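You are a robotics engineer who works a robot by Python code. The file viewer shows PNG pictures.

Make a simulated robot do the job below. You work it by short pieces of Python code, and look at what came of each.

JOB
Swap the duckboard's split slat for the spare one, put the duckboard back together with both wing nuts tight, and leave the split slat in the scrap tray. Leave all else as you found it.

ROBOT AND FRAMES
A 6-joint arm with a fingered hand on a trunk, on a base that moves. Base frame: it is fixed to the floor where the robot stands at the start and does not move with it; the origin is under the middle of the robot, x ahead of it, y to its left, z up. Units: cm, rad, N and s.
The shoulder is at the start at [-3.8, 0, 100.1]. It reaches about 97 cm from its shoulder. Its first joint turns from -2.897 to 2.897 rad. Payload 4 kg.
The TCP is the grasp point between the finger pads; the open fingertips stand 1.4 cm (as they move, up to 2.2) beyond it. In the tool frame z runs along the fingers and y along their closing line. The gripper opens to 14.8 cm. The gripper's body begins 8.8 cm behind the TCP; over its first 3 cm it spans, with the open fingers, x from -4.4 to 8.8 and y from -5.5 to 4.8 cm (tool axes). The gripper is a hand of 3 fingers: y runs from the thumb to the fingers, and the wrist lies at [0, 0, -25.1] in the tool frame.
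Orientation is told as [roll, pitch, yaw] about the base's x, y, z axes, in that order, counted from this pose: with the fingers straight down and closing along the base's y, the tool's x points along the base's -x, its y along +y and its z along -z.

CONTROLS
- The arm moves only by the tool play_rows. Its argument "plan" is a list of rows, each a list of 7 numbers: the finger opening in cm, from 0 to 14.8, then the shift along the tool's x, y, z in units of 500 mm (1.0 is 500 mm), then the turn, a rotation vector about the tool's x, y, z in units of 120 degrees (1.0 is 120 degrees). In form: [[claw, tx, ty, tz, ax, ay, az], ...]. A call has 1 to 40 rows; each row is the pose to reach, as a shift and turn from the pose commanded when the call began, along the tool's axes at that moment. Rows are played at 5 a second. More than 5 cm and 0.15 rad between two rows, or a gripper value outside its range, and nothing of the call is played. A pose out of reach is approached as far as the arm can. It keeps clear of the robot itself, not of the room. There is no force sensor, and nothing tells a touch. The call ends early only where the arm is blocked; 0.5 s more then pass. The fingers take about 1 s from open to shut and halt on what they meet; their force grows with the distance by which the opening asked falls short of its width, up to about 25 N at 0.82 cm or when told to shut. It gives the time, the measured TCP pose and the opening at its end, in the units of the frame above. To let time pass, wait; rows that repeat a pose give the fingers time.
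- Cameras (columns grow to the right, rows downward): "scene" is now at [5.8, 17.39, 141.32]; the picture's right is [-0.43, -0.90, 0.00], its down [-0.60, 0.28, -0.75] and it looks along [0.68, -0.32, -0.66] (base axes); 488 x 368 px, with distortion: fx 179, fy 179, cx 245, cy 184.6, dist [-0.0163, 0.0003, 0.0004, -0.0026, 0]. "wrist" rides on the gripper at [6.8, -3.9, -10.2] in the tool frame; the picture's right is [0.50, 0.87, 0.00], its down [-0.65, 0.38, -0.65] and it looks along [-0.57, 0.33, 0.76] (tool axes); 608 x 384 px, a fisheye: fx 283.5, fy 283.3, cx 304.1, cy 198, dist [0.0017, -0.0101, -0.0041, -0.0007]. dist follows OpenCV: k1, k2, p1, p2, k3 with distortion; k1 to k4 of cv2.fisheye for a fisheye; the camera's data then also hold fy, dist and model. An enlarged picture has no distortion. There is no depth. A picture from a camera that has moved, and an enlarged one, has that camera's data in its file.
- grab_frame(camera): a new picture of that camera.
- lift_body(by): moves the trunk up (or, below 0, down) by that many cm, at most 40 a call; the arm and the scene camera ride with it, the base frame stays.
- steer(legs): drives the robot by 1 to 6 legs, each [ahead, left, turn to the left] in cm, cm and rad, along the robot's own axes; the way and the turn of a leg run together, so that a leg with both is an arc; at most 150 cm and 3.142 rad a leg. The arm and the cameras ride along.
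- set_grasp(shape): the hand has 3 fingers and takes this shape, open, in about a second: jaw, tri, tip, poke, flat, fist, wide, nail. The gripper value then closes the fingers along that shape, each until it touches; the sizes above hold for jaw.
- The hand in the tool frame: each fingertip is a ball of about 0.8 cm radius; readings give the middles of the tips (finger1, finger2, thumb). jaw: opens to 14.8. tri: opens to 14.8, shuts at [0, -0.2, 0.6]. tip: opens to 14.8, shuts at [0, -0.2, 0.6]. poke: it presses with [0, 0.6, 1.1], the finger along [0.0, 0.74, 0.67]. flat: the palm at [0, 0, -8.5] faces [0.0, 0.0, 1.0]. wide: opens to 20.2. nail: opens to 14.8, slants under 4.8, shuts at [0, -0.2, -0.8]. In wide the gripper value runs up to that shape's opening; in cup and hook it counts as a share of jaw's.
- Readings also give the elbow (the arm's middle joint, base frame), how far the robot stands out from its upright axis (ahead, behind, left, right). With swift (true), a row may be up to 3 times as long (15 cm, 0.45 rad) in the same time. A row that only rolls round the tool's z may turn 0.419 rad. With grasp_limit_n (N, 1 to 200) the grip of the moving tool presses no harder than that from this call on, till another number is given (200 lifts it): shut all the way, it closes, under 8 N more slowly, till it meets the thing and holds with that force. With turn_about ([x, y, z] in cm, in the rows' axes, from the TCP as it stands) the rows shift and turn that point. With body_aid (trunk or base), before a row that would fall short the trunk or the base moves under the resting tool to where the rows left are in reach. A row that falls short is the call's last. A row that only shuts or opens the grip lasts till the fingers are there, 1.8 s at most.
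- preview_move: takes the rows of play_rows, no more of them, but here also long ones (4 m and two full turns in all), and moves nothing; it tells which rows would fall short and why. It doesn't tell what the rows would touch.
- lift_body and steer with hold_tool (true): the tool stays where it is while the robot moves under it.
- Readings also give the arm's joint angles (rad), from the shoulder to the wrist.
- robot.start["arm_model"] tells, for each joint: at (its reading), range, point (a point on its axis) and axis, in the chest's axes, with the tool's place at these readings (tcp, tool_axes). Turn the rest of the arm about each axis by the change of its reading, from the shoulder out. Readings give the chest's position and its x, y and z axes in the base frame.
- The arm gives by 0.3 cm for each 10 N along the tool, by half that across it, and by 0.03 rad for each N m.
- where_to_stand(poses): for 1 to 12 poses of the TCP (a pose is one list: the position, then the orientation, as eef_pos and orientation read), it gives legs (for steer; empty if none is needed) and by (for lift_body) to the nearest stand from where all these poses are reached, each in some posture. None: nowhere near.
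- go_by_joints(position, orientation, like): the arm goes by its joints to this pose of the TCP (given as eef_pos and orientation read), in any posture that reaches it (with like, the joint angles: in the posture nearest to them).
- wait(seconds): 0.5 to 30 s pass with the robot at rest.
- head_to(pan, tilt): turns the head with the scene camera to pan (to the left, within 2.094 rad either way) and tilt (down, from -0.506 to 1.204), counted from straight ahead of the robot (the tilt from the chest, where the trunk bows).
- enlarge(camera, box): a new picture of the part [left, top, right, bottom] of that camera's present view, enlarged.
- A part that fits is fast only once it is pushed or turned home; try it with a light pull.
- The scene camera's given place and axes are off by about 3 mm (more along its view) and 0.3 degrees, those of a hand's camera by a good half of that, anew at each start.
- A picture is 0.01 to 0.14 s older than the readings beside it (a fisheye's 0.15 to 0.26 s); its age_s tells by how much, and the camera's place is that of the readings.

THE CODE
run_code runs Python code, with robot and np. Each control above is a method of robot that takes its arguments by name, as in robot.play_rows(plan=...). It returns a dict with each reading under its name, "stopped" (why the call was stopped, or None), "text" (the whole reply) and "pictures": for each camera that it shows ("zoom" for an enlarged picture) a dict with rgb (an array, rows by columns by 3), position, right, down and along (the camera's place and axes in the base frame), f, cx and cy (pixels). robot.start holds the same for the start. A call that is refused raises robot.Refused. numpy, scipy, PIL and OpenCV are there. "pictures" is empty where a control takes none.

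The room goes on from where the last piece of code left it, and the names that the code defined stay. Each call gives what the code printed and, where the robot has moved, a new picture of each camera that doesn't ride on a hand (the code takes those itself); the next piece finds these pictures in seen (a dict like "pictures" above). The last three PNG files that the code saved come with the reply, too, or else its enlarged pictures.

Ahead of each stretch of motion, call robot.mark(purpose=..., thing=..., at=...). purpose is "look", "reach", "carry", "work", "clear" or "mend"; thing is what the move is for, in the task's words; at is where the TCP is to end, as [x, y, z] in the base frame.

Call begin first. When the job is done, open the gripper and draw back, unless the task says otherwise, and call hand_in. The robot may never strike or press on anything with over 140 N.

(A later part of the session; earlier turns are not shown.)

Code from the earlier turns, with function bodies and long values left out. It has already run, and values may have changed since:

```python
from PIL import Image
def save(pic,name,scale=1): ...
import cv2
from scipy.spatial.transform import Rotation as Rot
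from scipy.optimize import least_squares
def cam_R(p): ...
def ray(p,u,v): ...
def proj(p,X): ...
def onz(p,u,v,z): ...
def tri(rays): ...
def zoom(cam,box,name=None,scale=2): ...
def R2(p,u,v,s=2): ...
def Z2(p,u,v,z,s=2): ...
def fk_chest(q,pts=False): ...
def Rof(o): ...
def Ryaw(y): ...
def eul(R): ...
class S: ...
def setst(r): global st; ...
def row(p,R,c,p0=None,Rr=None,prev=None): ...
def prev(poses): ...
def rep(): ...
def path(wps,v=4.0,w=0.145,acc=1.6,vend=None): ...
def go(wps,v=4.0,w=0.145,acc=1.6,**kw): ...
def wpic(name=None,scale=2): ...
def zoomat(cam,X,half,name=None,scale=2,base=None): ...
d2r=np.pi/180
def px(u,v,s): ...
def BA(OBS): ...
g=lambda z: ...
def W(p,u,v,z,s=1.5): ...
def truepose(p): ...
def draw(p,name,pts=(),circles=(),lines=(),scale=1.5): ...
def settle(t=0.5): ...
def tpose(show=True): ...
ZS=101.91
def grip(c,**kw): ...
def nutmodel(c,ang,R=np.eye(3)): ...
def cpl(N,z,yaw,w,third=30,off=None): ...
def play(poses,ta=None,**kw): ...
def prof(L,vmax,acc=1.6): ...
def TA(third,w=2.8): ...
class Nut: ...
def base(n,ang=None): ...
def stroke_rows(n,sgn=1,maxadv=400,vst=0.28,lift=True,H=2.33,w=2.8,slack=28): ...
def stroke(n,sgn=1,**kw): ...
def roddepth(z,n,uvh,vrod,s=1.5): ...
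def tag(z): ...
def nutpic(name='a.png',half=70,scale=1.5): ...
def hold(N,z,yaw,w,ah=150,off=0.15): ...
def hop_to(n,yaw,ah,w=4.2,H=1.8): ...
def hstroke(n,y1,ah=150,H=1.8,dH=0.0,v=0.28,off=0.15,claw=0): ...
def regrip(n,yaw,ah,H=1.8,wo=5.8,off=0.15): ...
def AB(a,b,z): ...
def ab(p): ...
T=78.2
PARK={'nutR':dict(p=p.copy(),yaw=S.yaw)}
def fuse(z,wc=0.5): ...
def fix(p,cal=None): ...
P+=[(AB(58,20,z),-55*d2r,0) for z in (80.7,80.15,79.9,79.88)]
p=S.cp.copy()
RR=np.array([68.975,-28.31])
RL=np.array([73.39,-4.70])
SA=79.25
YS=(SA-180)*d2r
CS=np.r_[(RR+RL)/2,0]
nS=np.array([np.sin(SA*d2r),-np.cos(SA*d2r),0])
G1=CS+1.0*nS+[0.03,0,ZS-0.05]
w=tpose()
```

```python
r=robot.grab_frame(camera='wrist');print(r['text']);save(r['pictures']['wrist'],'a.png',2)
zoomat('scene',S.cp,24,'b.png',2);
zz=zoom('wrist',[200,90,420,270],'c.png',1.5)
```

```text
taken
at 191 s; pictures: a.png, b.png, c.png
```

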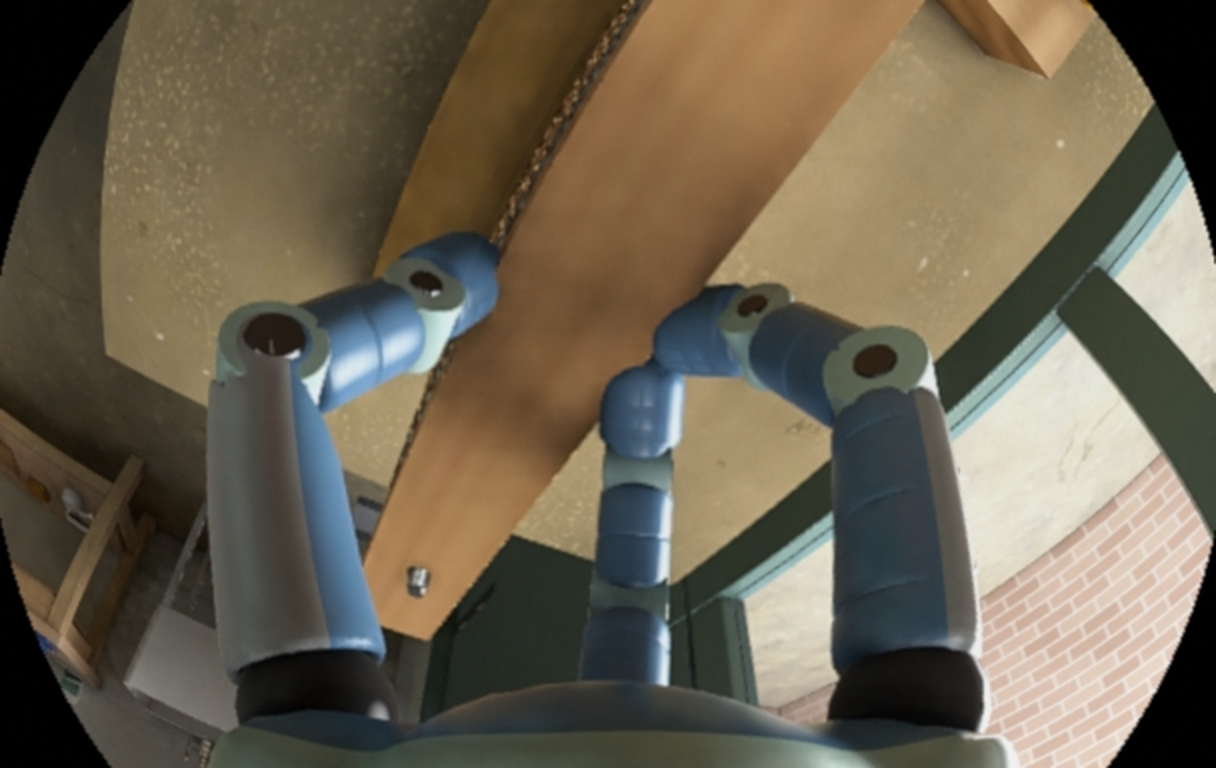

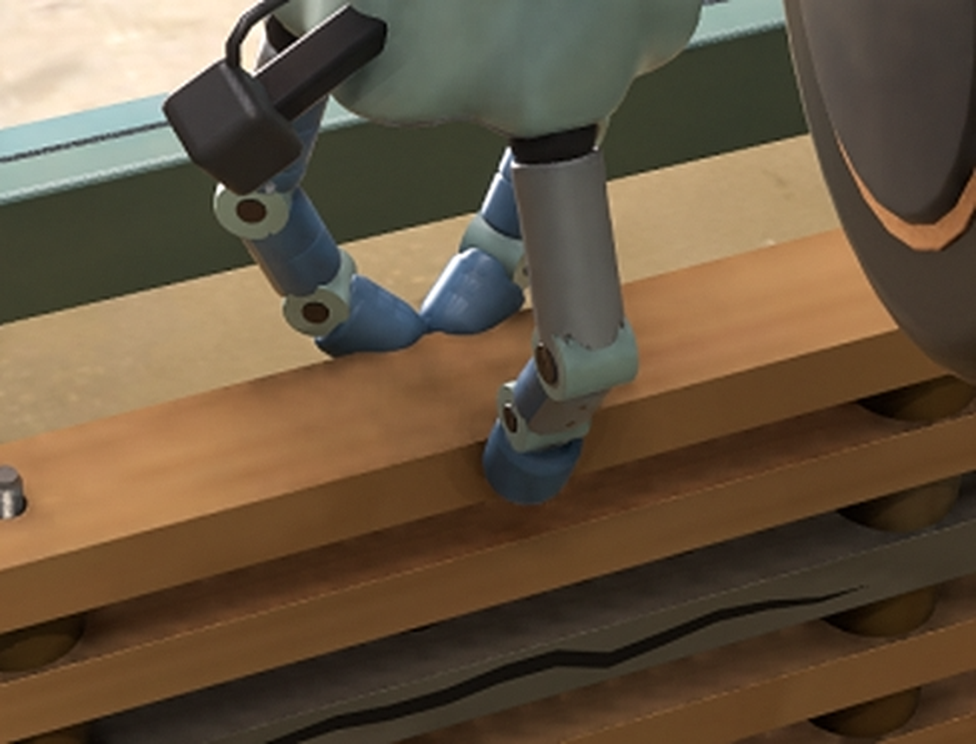

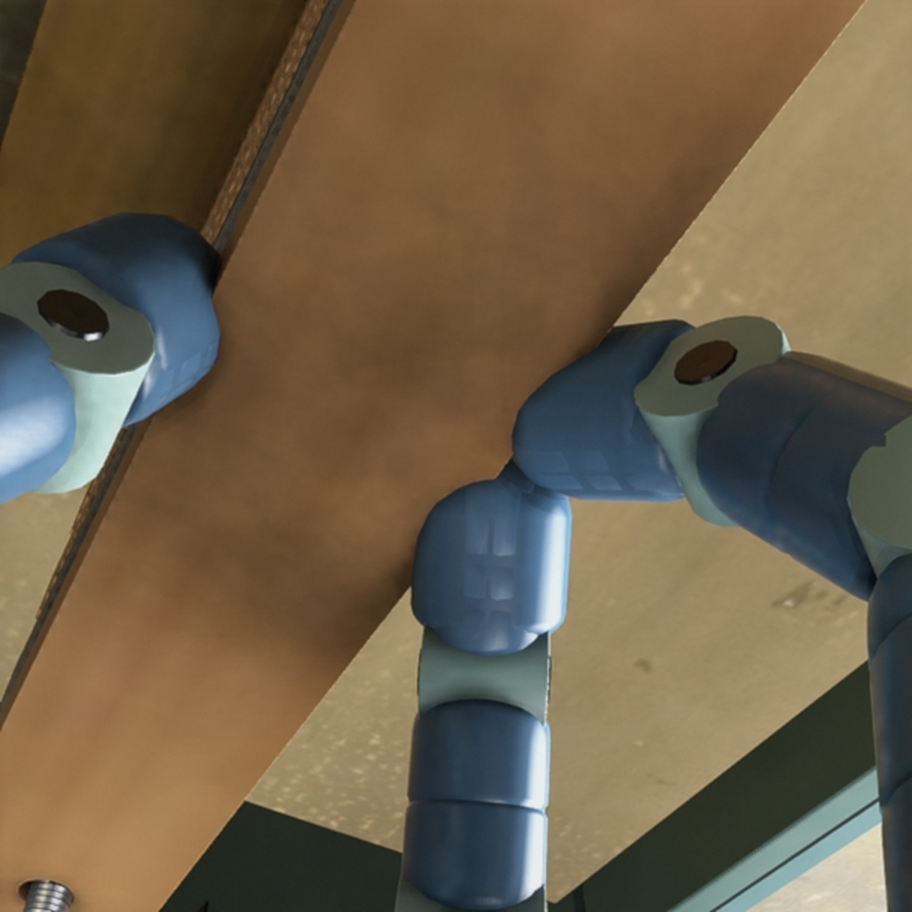

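```python
robot.mark(purpose='mend',thing='top slat',at=list(G1+[0,0,-.2]))
G1=CS+1.0*nS+[0.03,-0.05,101.66]
play([(S.cp,S.yaw,7.2),(G1,YS,7.2),(G1,YS,6.2),(G1,YS,5.2)],grasp_limit_n=15);rep()
settle(1.0);w=tpose();tag(w);save(w,'b.png',2);rep();we2=w
ze2=tag(zoomat('wrist',[*RR,102],40,'c.png',1.5))
se2=zoomat('scene',AB(73,4,101),30,'a.png',2,seen['scene'])
```

```text
t=193.7 cmd [ 72.195 -16.742 101.66 ] yaw -100.8 | err [-0.085  0.112 -0.07 ] rot [ 0.001 -0.004 -0.002] | w 4.8 tips [[1.66, 1.4, 0.19], [-1.71, 1.44, 0.26], [0.01, -3.34, 0.46]] q [0.262, 0.796, 0.0, 1.052, 0.03, 1.192, -0.204]
campose [ 72.016 -16.683 101.663] err [-0.179  0.058  0.003] rot [ 0.002 -0.003 -0.002] | read err [-0.115  0.112 -0.08 ]
t=194.7 cmd [ 72.195 -16.742 101.66 ] yaw -100.8 | err [-0.115  0.112 -0.08 ] rot [ 0.002 -0.002 -0.002] | w 4.58 tips [[2.5, 1.57, 0.55], [-2.55, 1.44, 0.6], [-0.03, -3.31, 0.63]] q [0.262, 0.798, 0.0, 1.052, 0.03, 1.194, -0.204]
at 195 s; pictures: scene, b.png, c.png, a.png
```

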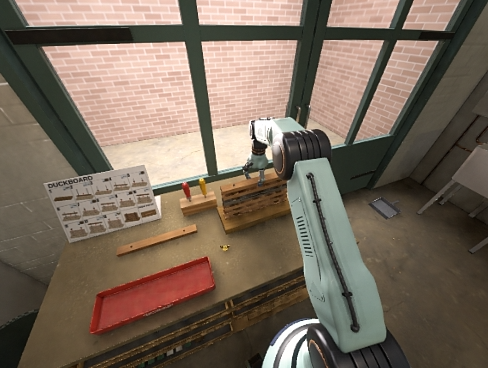

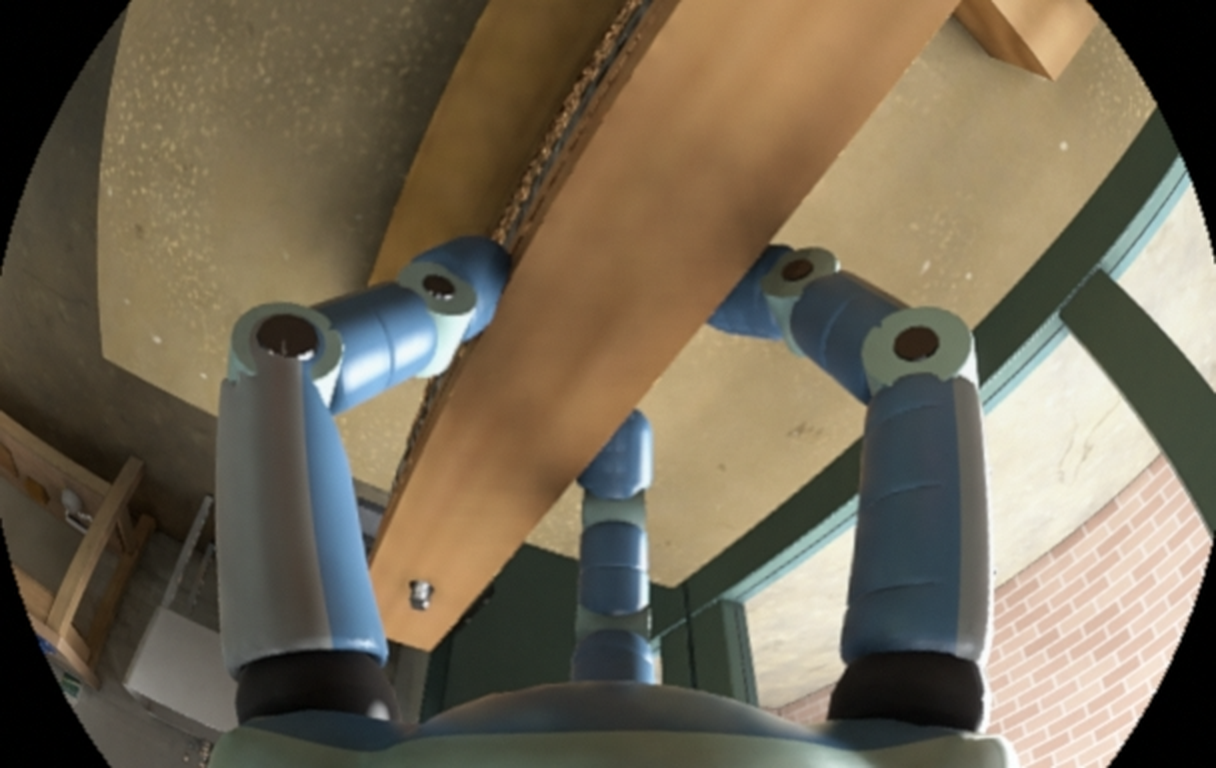

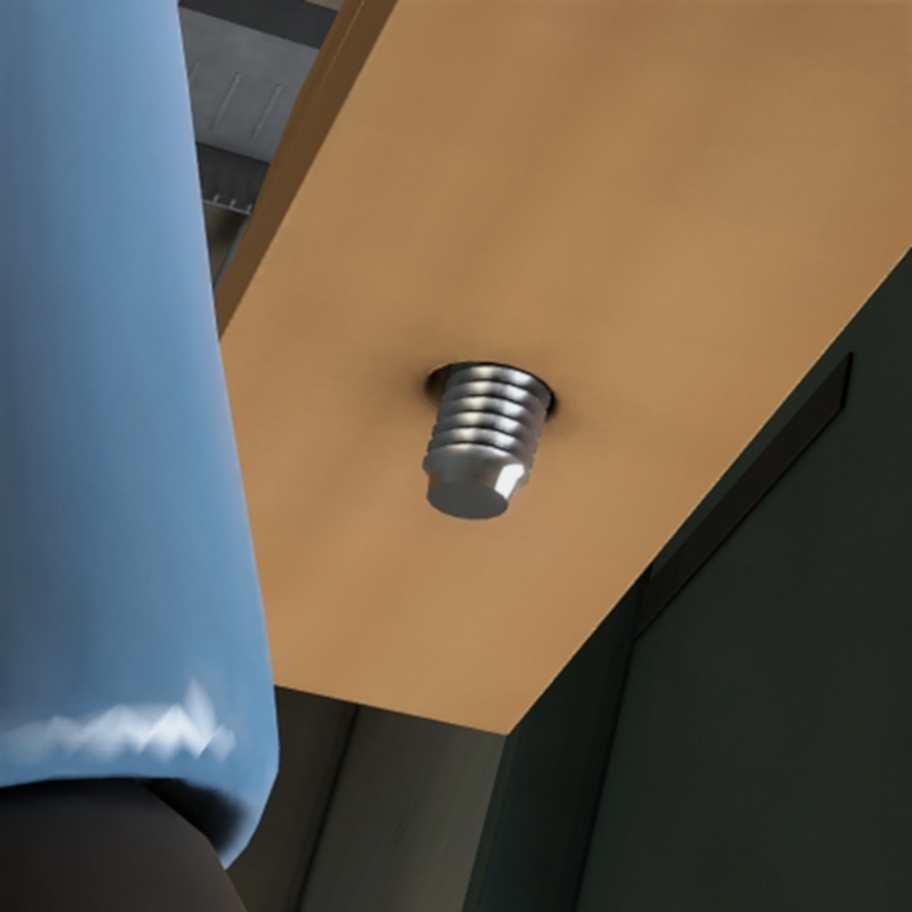

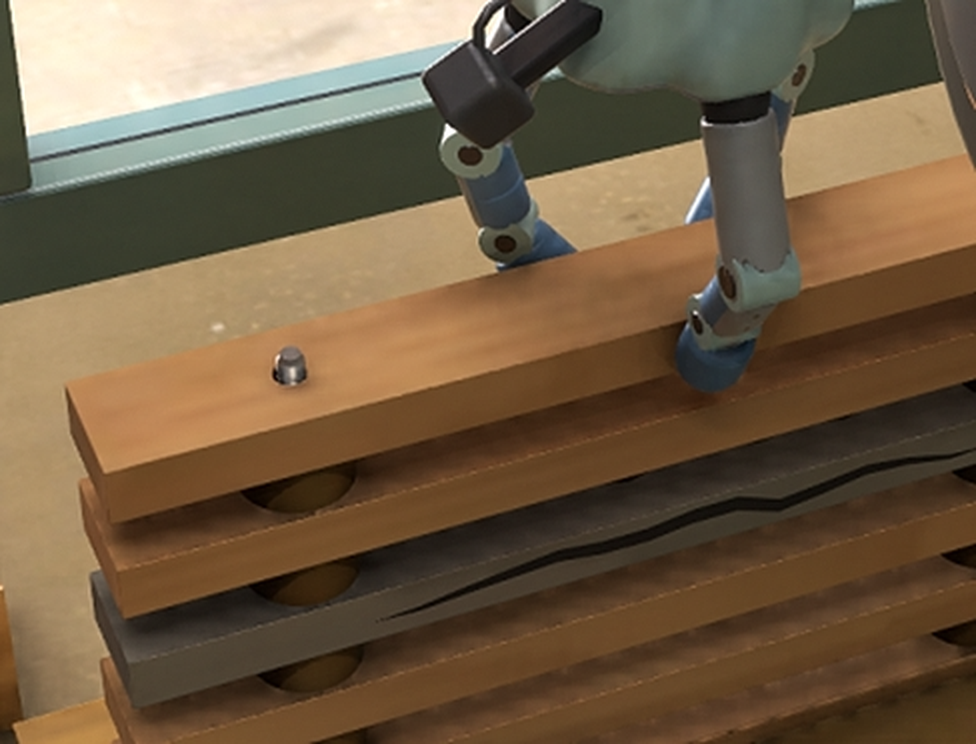

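```python
from scipy.ndimage import map_coordinates,gaussian_filter
SW,SL,STH,HR=4.0,36.0,1.87,0.49
def slat_edges(which=('tf','tb','er','hr','bf')):
    """edge samples in the slat frame: origin at the top face's middle, x to the left end, y to the back, z up"""
    E={};xs=np.linspace(-17.6,17.6,141);ys=np.linspace(-1.8,1.8,19);th=np.linspace(0,2*np.pi,28,endpoint=False)
    L=lambda P,d:(np.array(P,float),np.tile(np.array(d,float),(len(P),1)))
    E['tf']=L([(x,-SW/2,0) for x in xs],(1,0,0));E['tb']=L([(x,SW/2,0) for x in xs],(1,0,0));E['bf']=L([(x,-SW/2,-STH) for x in xs],(1,0,0))
    E['er']=L([(-SL/2,y,0) for y in ys],(0,1,0));E['el']=L([(SL/2,y,0) for y in ys],(0,1,0))
    for k,x in (('hr',-12),('hl',12)): E[k]=(np.stack([x+HR*np.cos(th),HR*np.sin(th),0*th],1),np.stack([-np.sin(th),np.cos(th),0*th],1))
    return {k:E[k] for k in which}
def edgefit(pics,edges,pose,x0,sig,ranges=(.35,.2,.1,.06,.05),show=None,minc=4.,mask=None):
    """pose(x)->(p,R) of the model in the base frame; pics are tagged pictures"""
    x=np.array(x0,float);Q=[fix(p) for p in pics]
    IM=[gaussian_filter(np.asarray(p['rgb']).astype(float),(1.0,1.0,0)) for p in pics]
    for rg in ranges:
        p0,Rm=pose(x);M=[]
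        for j,(q,im) in enumerate(zip(Q,IM)):
            H,Wd=im.shape[:2]
            for k,(Pm,D) in edges.items():
                Xw=p0+Pm@Rm.T;dep=(Xw-q['position'])@q['along'];u=proj(q,Xw);u2=proj(q,Xw+.02*D@Rm.T)
                tn=u2-u;tn/=np.linalg.norm(tn,axis=1)[:,None];nn=np.stack([-tn[:,1],tn[:,0]],1)
                for i in range(len(Pm)):
                    if dep[i]<2: continue
                    sc=q['f']/dep[i];rr=max(2.5,rg*sc)
                    if k[0]=='h': rr=max(2.5,min(rr,.2*sc))
                    if not(rr+3<u[i,0]<Wd-rr-3 and rr+3<u[i,1]<H-rr-3): continue
                    if mask and not mask(j,k,Pm[i],u[i]): continue
                    s=np.arange(-rr,rr+.01,.5);pts=u[i]+s[:,None]*nn[i];pr=0
                    for o_ in ((-2,0,2) if k[0]!='h' else (0,)):
                        pp=pts+o_*tn[i];pr=pr+np.stack([map_coordinates(im[...,c],[pp[:,1],pp[:,0]],order=1) for c in range(3)],1)
                    pr=pr/(3 if k[0]!='h' else 1)
                    if (pr[:,2]>pr[:,0]+2).any() and k in('tf','bf'): continue   # a blue finger
                    if (pr[:,2]>pr[:,0]+12).any(): continue
                    gmag=np.linalg.norm(np.gradient(pr,.5,axis=0),axis=1);gw=gmag*np.exp(-.5*(s/rr)**2);b=int(np.argmax(gw))
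                    if b in(0,len(s)-1) or gmag[b]<minc: continue
                    den=gmag[b-1]-2*gmag[b]+gmag[b+1];db=np.clip(.5*(gmag[b-1]-gmag[b+1])/den,-1,1) if den<0 else 0
                    M.append((j,k,Pm[i],u[i]+(s[b]+.5*db)*nn[i],nn[i],sc))
        G={j:[m for m in M if m[0]==j] for j in range(len(Q))}
        A={j:(np.array([m[2] for m in g_]),np.array([m[3] for m in g_]),np.array([m[4] for m in g_]),np.array([m[5] for m in g_])) for j,g_ in G.items() if g_}
        def res(x):
            p0,Rm=pose(x)
            return np.concatenate([((proj(Q[j],p0+a[0]@Rm.T)-a[1])*a[2]).sum(1)/np.hypot(.6,.008*a[3]) for j,a in A.items()]+[(x-np.array(x0))/np.array(sig)])
        s_=least_squares(res,x,loss='cauchy',f_scale=max(1.,rg*15),x_scale=np.array(sig));x=s_.x
    f=s_.fun[:len(M)];MM=[m for j in A for m in G[j]]
    info={k:(int(sum(1 for m,e in zip(MM,f) if m[1]==k and abs(e)<2)),sum(1 for m in MM if m[1]==k)) for k in edges}
    sd=np.sqrt(np.diag(np.linalg.pinv(s_.jac.T@s_.jac)))
    if show:
        p0,Rm=pose(x);tiles=[]
        for j,(q,p) in enumerate(zip(Q,pics)):
            im=np.asarray(p['rgb']).astype(np.uint8).copy()
            for m,e in zip(MM,f):
                if m[0]==j:
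                    uu=proj(q,p0+Rm@m[2])[0];cv2.circle(im,(int(round(uu[0]*8)),int(round(uu[1]*8))),10,(0,255,0) if abs(e)<2 else (255,0,0),-1,cv2.LINE_AA,3)
            t_=np.zeros((608,im.shape[1],3),np.uint8);t_[:im.shape[0]]=im;tiles.append(t_)
        Image.fromarray(np.concatenate(tiles,1)).save(show)
    return x,sd,info
def wz(box):
    z=zoom('wrist',box);z['cam']='wrist';return tag(z)
def toolframe(z):
    q=fuse(z);return truepose(q)
FL_=np.diag([1.,1,1])
def slat_pose_fn(tp,tR):
    # x = [dx,dy,dz (up), roll about the length, pitch, yaw]; slat axes: x = tool x, y = tool y, z = -tool z (a mirror image, the slat is symmetric)
    Mx=np.diag([1.,1,-1])
    return lambda x:(tp+tR@Mx@np.array(x[:3]),tR@Mx@Rot.from_rotvec(x[3:6]).as_matrix())
def slatpics(): return [wz([235,0,425,150]),wz([205,110,365,270]),wz([175,245,265,335])]
def fit_inhand(pics,x0=(0,-1,.3,0,0,0),which=('tf','tb','er','hr'),show='a.png',sig=(.5,.5,.3,.03,.03,.05),**kw):
    tp,tR=toolframe(pics[0]);fn=slat_pose_fn(tp,tR)
    x,sd,info=edgefit(pics,slat_edges(which),fn,x0,sig,show=show,**kw);p0,Rm=fn(x)
    print('slat in hand',x[:3],'deg',np.degrees(x[3:]),'sd',sd[:3],np.degrees(sd[3:]),info)
    hb=[p0+Rm@np.array([s*12,0,-STH]) for s in (-1,1)];print('hole bottoms R,L',hb[0],hb[1]);return x,hb
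sp=slatpics()
x,hb=fit_inhand(sp,which=('tf','tb','er'))
print(RR,RL)
```

```text
slat in hand [-0.125 -0.925  0.374] deg [-0.251  0.214  0.462] sd [0.045 0.004 0.02 ] [0.351 0.04  0.015] {'tf': (84, 84), 'tb': (88, 88), 'er': (10, 10)}
hole bottoms R,L [ 68.815 -28.431 100.188] [ 73.519  -4.897 100.14 ]
[ 68.975 -28.31 ] [73.39 -4.7 ]
at 195 s; pictures: a.png
```

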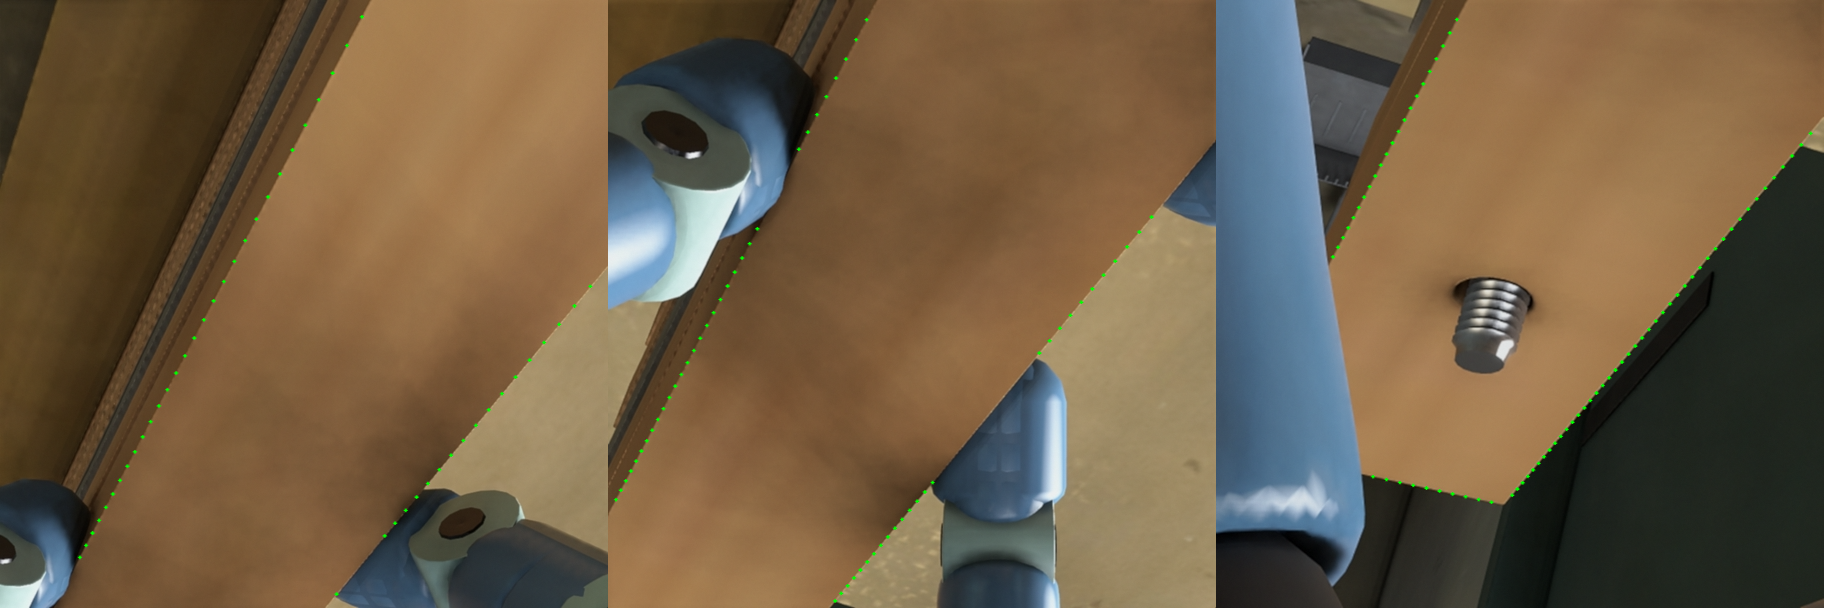

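```python
robot.mark(purpose='carry',thing='top slat',at=list(AB(59.5,-5,T+1.65)))
p=S.cp.copy();WS=5.2
play([(p+[0,0,dz],YS,WS) for dz in (.2,.6,1.2,1.9,2.6,3.3,3.8,4.0)]);rep()
settle();w=tpose();rep()
sp=slatpics();x,hb=fit_inhand(sp)
se3=zoomat('scene',AB(73,4,102),30,'b.png',2,seen['scene'])
```

```text
t=196.5 cmd [ 72.195 -16.742 105.66 ] yaw -100.8 | err [-0.075  0.102 -0.1  ] rot [ 0.001 -0.004 -0.002] | w 5.08 tips [[2.99, 1.71, 0.58], [-2.97, 1.67, 0.61], [0.01, -3.44, 0.64]] q [0.264, 0.768, 0.0, 0.99, 0.03, 1.285, -0.204]
campose [ 72.161 -16.674 105.571] err [-0.034  0.068 -0.089] rot [-0.    -0.004 -0.001] | read err [-0.075  0.102 -0.12 ]
t=197.1 cmd [ 72.195 -16.742 105.66 ] yaw -100.8 | err [-0.075  0.102 -0.12 ] rot [ 0.001 -0.004 -0.002] | w 5.08 tips [[2.99, 1.71, 0.58], [-2.97, 1.67, 0.61], [0.01, -3.44, 0.64]] q [0.264, 0.768, 0.0, 0.988, 0.03, 1.285, -0.204]
slat in hand [ 1.595 -1.369  1.392] deg [16.367 -1.852  0.348] sd [0.022 0.008 0.042] [0.926 0.208 0.023] {'tf': (61, 62), 'tb': (19, 22), 'er': (0, 0), 'hr': (7, 12)}
hole bottoms R,L [ 69.4   -26.705 104.816] [ 73.925  -3.149 105.609]
at 197 s; pictures: scene, a.png, b.png
```

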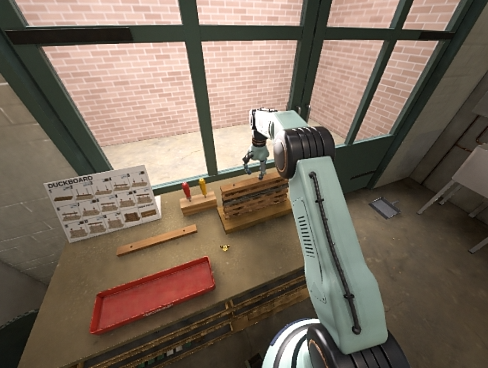

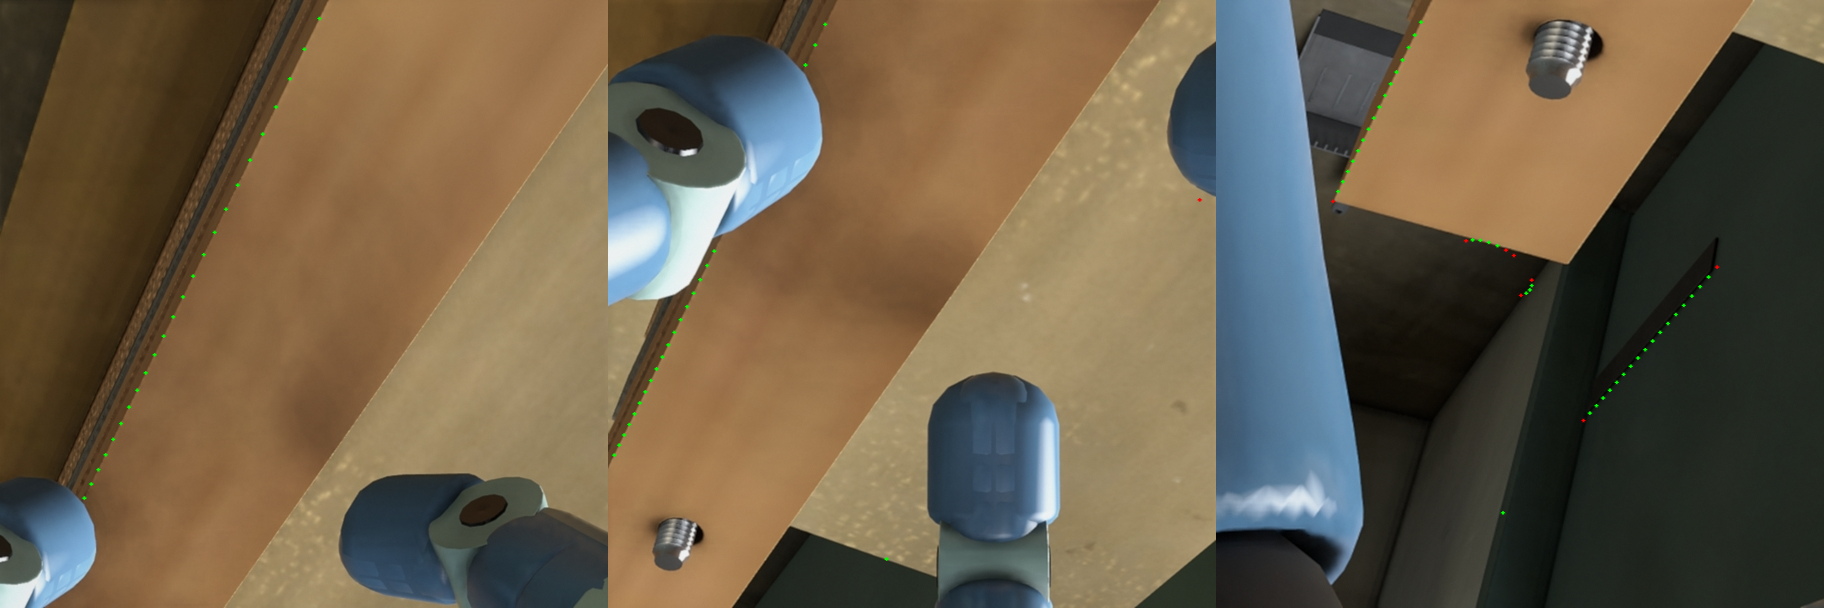

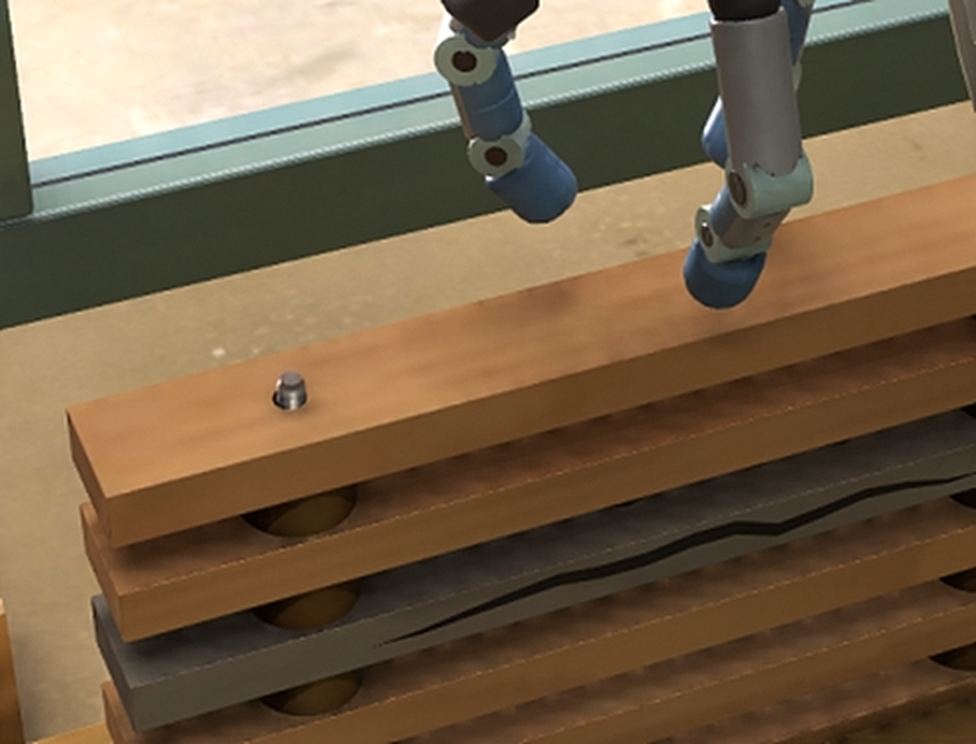

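```python
robot.mark(purpose='mend',thing='top slat',at=list(G1))
G1=CS+1.1*nS+[0.03,-0.08,101.66]
play([(G1+[0,0,3.6],YS,6.6),(G1+[0,0,2.6],YS,7.2),(G1+[0,0,1.3],YS,7.2),(G1+[0,0,.3],YS,7.2),(G1,YS,7.0),(G1,YS,4.3)],grasp_limit_n=10);rep()
for i in range(2): settle(.5);rep()
w=tpose()
sp=slatpics();x,hb=fit_inhand(sp,which=('tf','tb','er'))
```

```text
t=199.4 cmd [ 72.293 -16.79  101.66 ] yaw -100.8 | err [-0.043  0.08   0.34 ] rot [ 0.002 -0.002 -0.001] | w 4.84 tips [[1.66, 1.48, 0.19], [-1.66, 1.55, 0.19], [0.01, -3.33, 0.45]] q [0.262, 0.805, 0.0, 1.026, 0.03, 1.215, -0.204]
t=200.2 cmd [ 72.293 -16.79  101.66 ] yaw -100.8 | err [-0.123  0.05   0.18 ] rot [ 0.002 -0.001 -0.002] | w 4.46 tips [[1.76, 1.49, 0.42], [-1.84, 1.6, 0.42], [0.04, -3.17, 0.49]] q [0.262, 0.805, 0.0, 1.028, 0.03, 1.213, -0.204]
t=201.1 cmd [ 72.293 -16.79  101.66 ] yaw -100.8 | err [-0.033  0.02  -0.06 ] rot [ 0.002  0.001 -0.002] | w 4.41 tips [[2.24, 1.6, 0.48], [-2.28, 1.63, 0.48], [0.03, -3.23, 0.68]] q [0.262, 0.806, 0.0, 1.031, 0.03, 1.206, -0.204]
campose [ 72.244 -16.813 101.842] err [-0.049 -0.022  0.182] rot [ 0.002 -0.001 -0.   ] | read err [-0.033  0.02  -0.06 ]
slat in hand [-0.033 -0.888  0.151] deg [-0.187  0.221  0.167] sd [0.042 0.003 0.018] [0.309 0.041 0.015] {'tf': (81, 81), 'tb': (89, 89), 'er': (11, 11)}
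hole bottoms R,L [ 69.11  -28.455 100.063] [ 73.659  -4.89  100.   ]
at 201 s; pictures: scene, a.png
```

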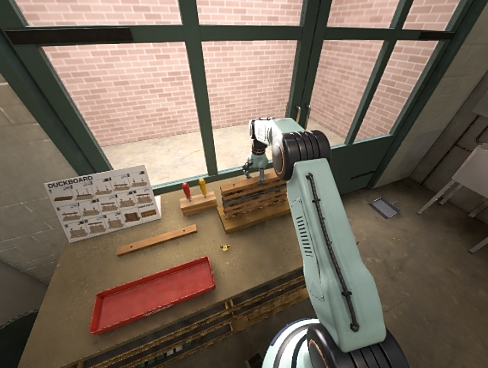

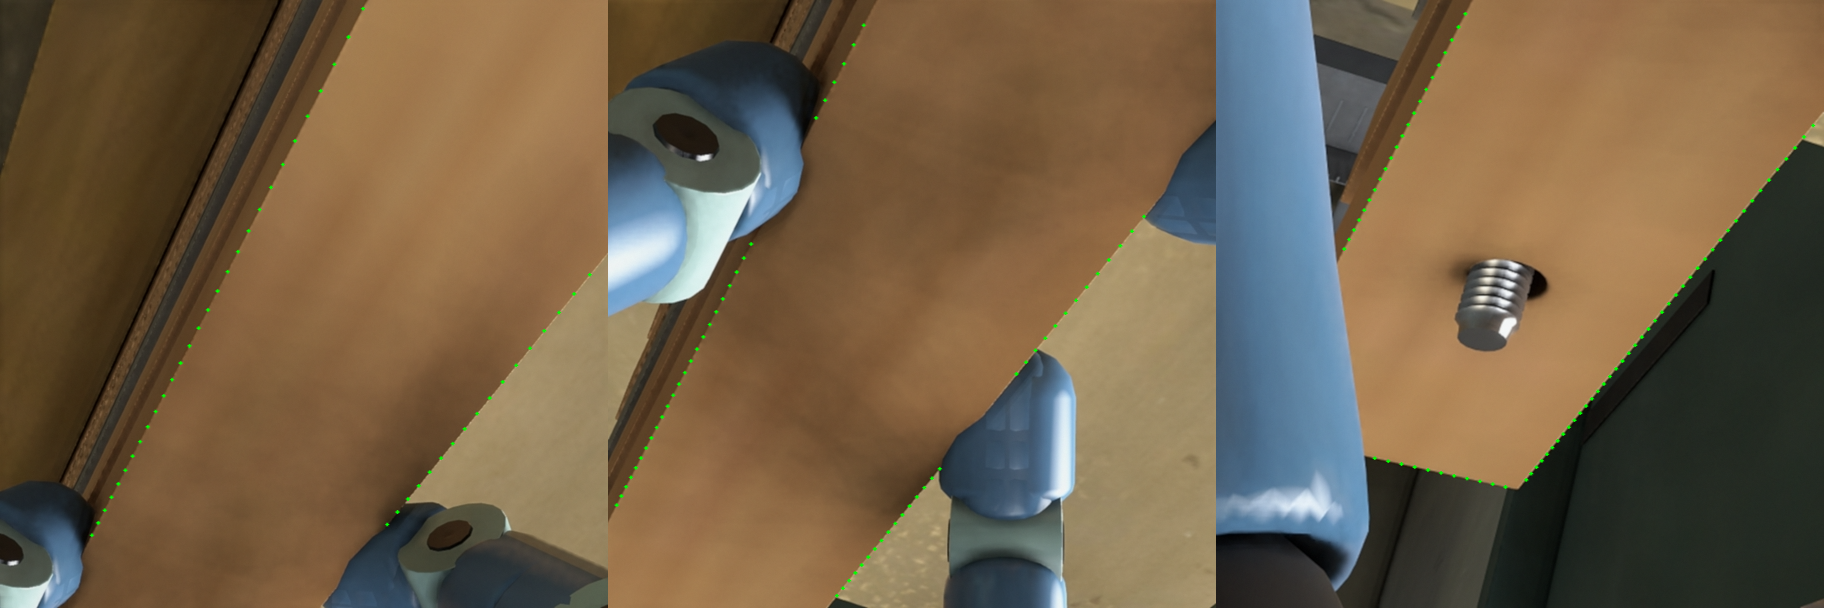

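```python
robot.mark(purpose='carry',thing='top slat',at=list(AB(59.5,-5,T+1.65)))
p=S.cp.copy();WS=4.1
play([(p+[0,0,dz],YS,4.3) for dz in (.15,.45,.8,1.0)]);rep()
settle();w=tpose();rep()
sp=slatpics();x,hb=fit_inhand(sp,x0=(0,-.9,.1,0,0,0),which=('tf','tb','er'))
se3=zoomat('scene',AB(73,4,102),30,'b.png',2,seen['scene'])
```

```text
t=202.4 cmd [ 72.293 -16.79  102.66 ] yaw -100.8 | err [ 0.017 -0.01   0.33 ] rot [ 0.003  0.003 -0.002] | w 4.18 tips [[2.0, 1.34, 0.48], [-2.07, 1.39, 0.47], [-0.02, -2.91, 0.46]] q [0.264, 0.798, 0.0, 1.007, 0.028, 1.243, -0.206]
campose [ 72.214 -16.876 103.077] err [-0.079 -0.086  0.417] rot [ 0.003  0.004 -0.003] | read err [-0.013  0.     0.31 ]
t=203.3 cmd [ 72.293 -16.79  102.66 ] yaw -100.8 | err [-0.013  0.     0.31 ] rot [ 0.001  0.001 -0.004] | w 4.5 tips [[2.42, 1.51, 0.48], [-2.41, 1.51, 0.5], [-0.02, -2.91, 0.46]] q [0.264, 0.799, 0.0, 1.007, 0.03, 1.241, -0.206]
slat in hand [ 0.004 -1.204  0.597] deg [18.27   0.058  0.576] sd [0.5   0.656 0.343] [78.295  0.236  0.064] {'tf': (46, 60), 'tb': (18, 24), 'er': (0, 0)}
hole bottoms R,L [ 69.257 -28.476 101.684] [ 74.029  -4.955 101.731]
at 208 s; pictures: scene, a.png, b.png
```

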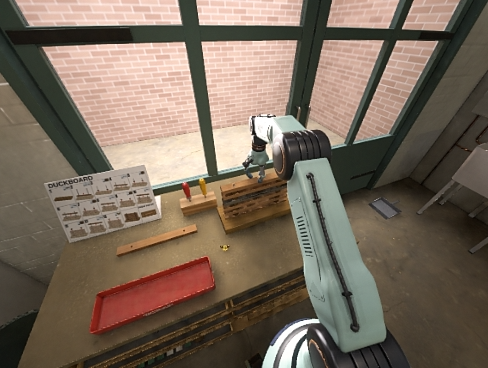

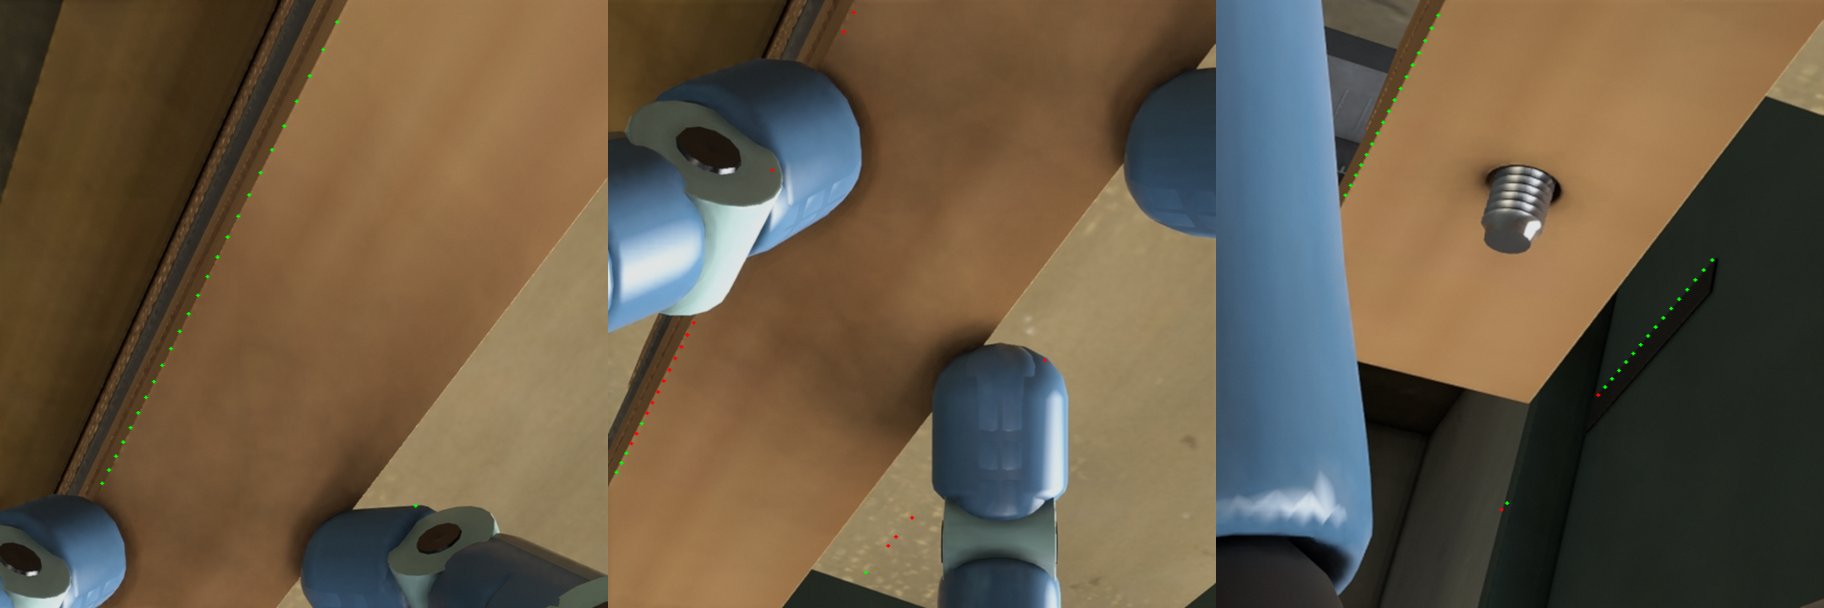

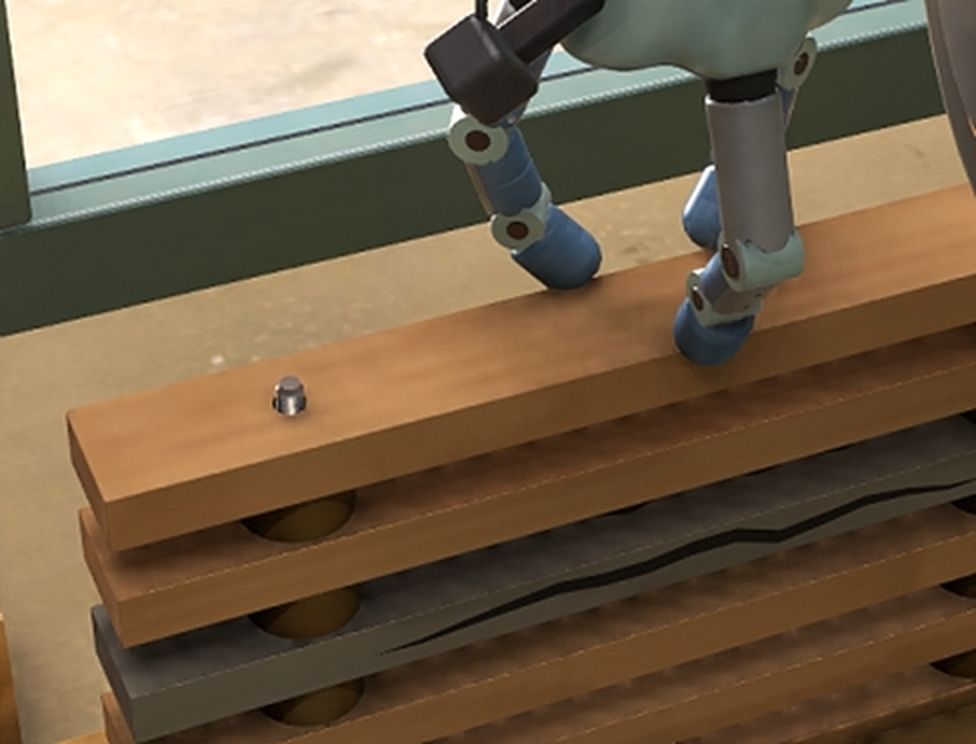

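```python
robot.mark(purpose='mend',thing='top slat',at=list(G1))
G1=CS+1.0*nS+[0.03,-0.06,101.42]
play([(S.cp,YS,7.2),(G1+[0,0,.5],YS,7.2),(G1,YS,7.2),(G1,YS,0)],grasp_limit_n=4);rep()
for i in range(3): settle(.5);rep()
w=tpose()
sp=slatpics();x,hb=fit_inhand(sp,x0=(0,-1,.5,0,0,0),which=('tf','tb','er'))
se3=zoomat('scene',AB(73,4,102),30,'b.png',2,seen['scene'])
```

```text
t=211.7 cmd [ 72.195 -16.752 101.42 ] yaw -100.8 | err [ 0.045  0.082 -0.13 ] rot [-0.002 -0.004 -0.003] | w 4.41 tips [[2.29, 1.37, 0.68], [-2.48, 1.52, 0.61], [0.0, -3.45, 0.57]] q [0.262, 0.803, 0.0, 1.045, 0.03, 1.194, -0.204]
t=212.3 cmd [ 72.195 -16.752 101.42 ] yaw -100.8 | err [ 0.025  0.082 -0.14 ] rot [-0.001 -0.002 -0.003] | w 4.31 tips [[2.01, 1.35, 0.61], [-2.23, 1.35, 0.48], [0.03, -3.29, 0.65]] q [0.262, 0.803, 0.0, 1.045, 0.03, 1.194, -0.204]
t=212.8 cmd [ 72.195 -16.752 101.42 ] yaw -100.8 | err [ 0.015  0.092 -0.17 ] rot [-0.001 -0.002 -0.003] | w 4.22 tips [[1.83, 1.23, 0.54], [-2.08, 1.36, 0.49], [0.03, -3.29, 0.65]] q [0.262, 0.803, 0.0, 1.047, 0.03, 1.194, -0.204]
t=213.3 cmd [ 72.195 -16.752 101.42 ] yaw -100.8 | err [ 0.015  0.092 -0.16 ] rot [-0.001 -0.002 -0.003] | w 4.12 tips [[1.83, 1.23, 0.54], [-1.97, 1.27, 0.49], [0.03, -3.29, 0.65]] q [0.262, 0.803, 0.0, 1.047, 0.03, 1.194, -0.204]
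campose [ 72.206 -16.733 101.403] err [ 0.011  0.018 -0.017] rot [ 0.001 -0.003 -0.001] | read err [ 0.015  0.092 -0.16 ]
slat in hand [-0.173 -1.045  0.633] deg [ 0.109  0.218 -0.001] sd [0.043 0.003 0.018] [0.346 0.039 0.015] {'tf': (82, 82), 'tb': (88, 88), 'er': (10, 10)}
hole bottoms R,L [ 68.901 -28.512 100.208] [ 73.391  -4.935 100.137]
at 213 s; pictures: scene, a.png, b.png
```

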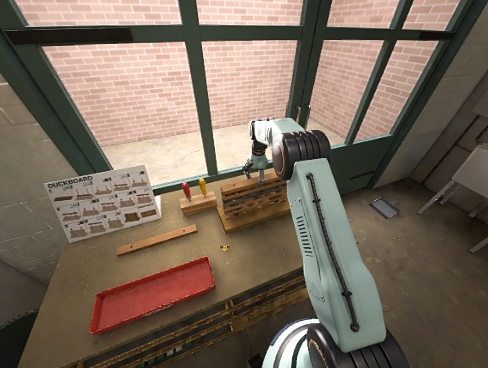

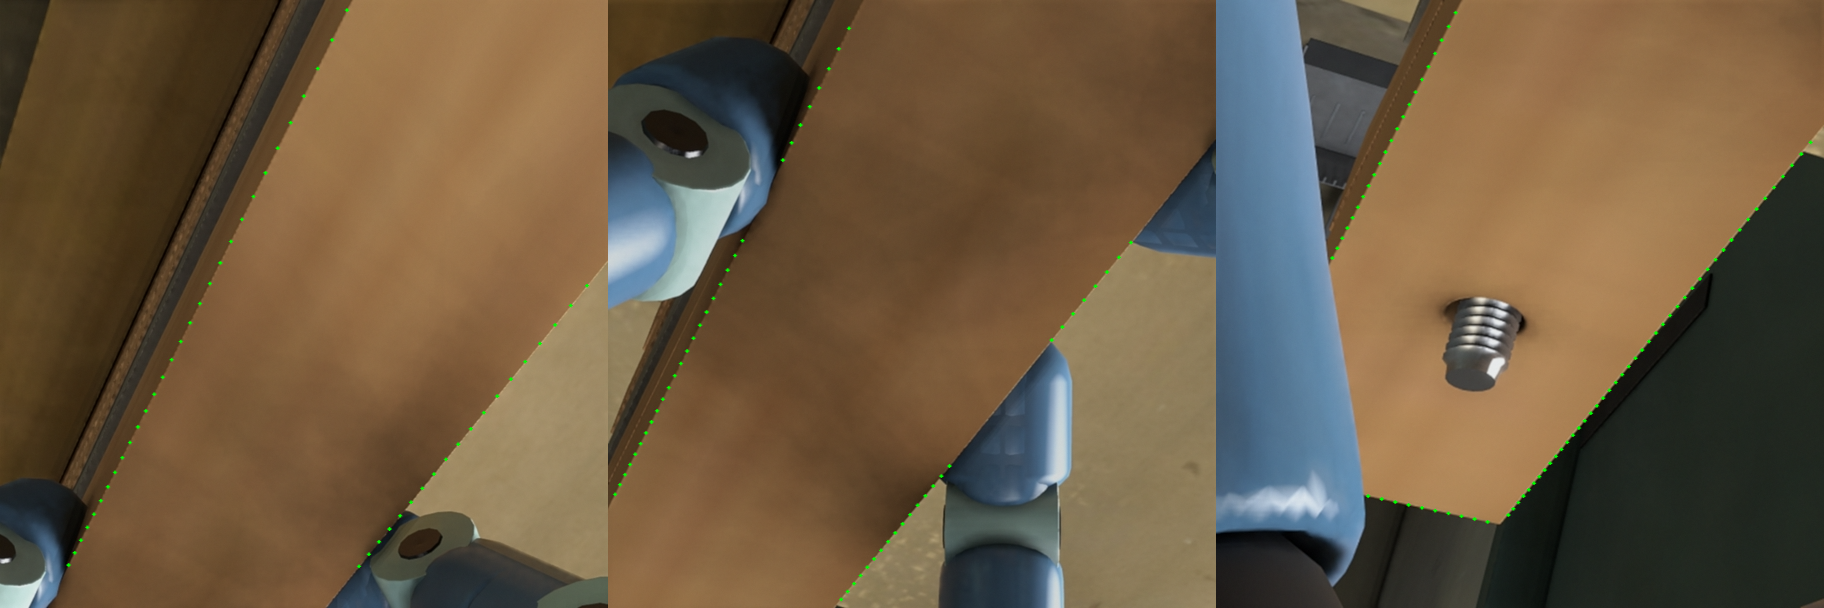

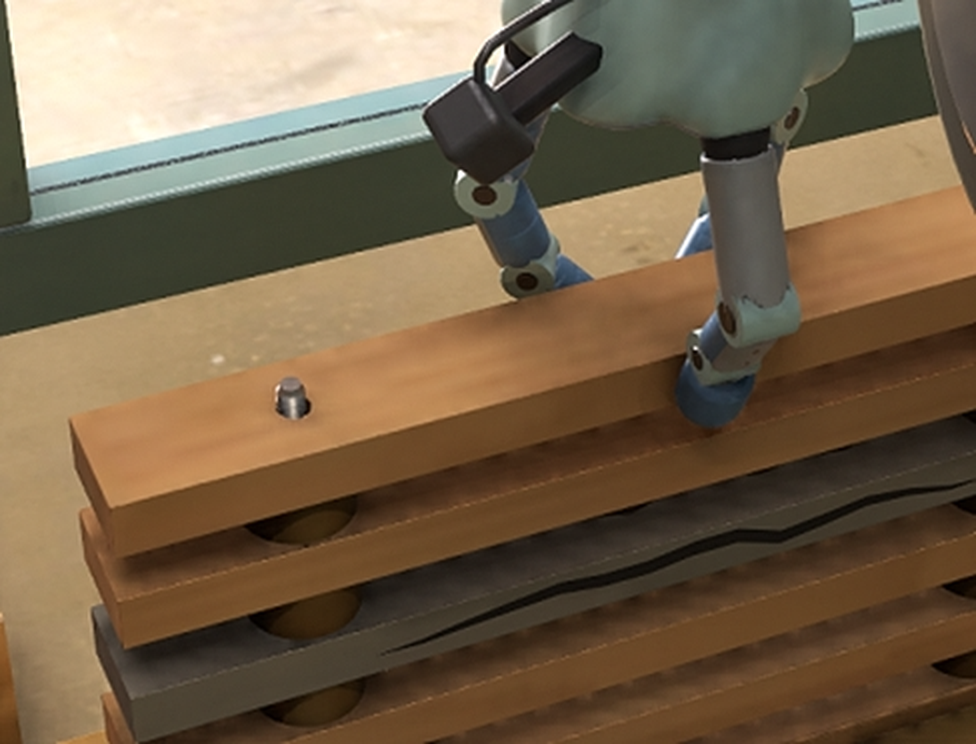

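```python
robot.mark(purpose='carry',thing='top slat',at=list(AB(59.5,-5,T+1.5)))
p=S.cp.copy()
play([(p+[0,0,dz],YS,0) for dz in (.15,.45,.8,1.0)]);rep()
settle();w=tpose();rep()
sp=slatpics();x,hb=fit_inhand(sp,x0=(-.17,-1.05,.55,0,0,0),which=('tf','tb','er'))
se3=zoomat('scene',AB(73,4,102),30,'b.png',2,seen['scene'])
```

```text
t=214.4 cmd [ 72.195 -16.752 102.42 ] yaw -100.8 | err [ 0.015  0.072 -0.18 ] rot [-0.002 -0.004 -0.003] | w 4.17 tips [[1.78, 1.27, 0.51], [-1.97, 1.27, 0.49], [0.05, -3.45, 0.62]] q [0.264, 0.794, 0.0, 1.037, 0.03, 1.211, -0.206]
campose [ 72.181 -16.785 102.34 ] err [-0.014 -0.034 -0.08 ] rot [ 0.001 -0.003 -0.003] | read err [ 0.005  0.062 -0.17 ]
t=214.9 cmd [ 72.195 -16.752 102.42 ] yaw -100.8 | err [ 0.005  0.062 -0.17 ] rot [-0.002 -0.004 -0.003] | w 4.08 tips [[1.78, 1.27, 0.51], [-2.0, 1.29, 0.5], [0.04, -3.25, 0.56]] q [0.264, 0.794, 0.0, 1.037, 0.031, 1.211, -0.206]
slat in hand [-0.162 -1.098  0.568] deg [ 2.538 -0.134  0.193] sd [0.04  0.003 0.019] [0.417 0.041 0.014] {'tf': (75, 75), 'tb': (91, 91), 'er': (9, 9)}
hole bottoms R,L [ 68.864 -28.509 101.037] [ 73.463  -4.954 101.119]
at 215 s; pictures: scene, a.png, b.png
```

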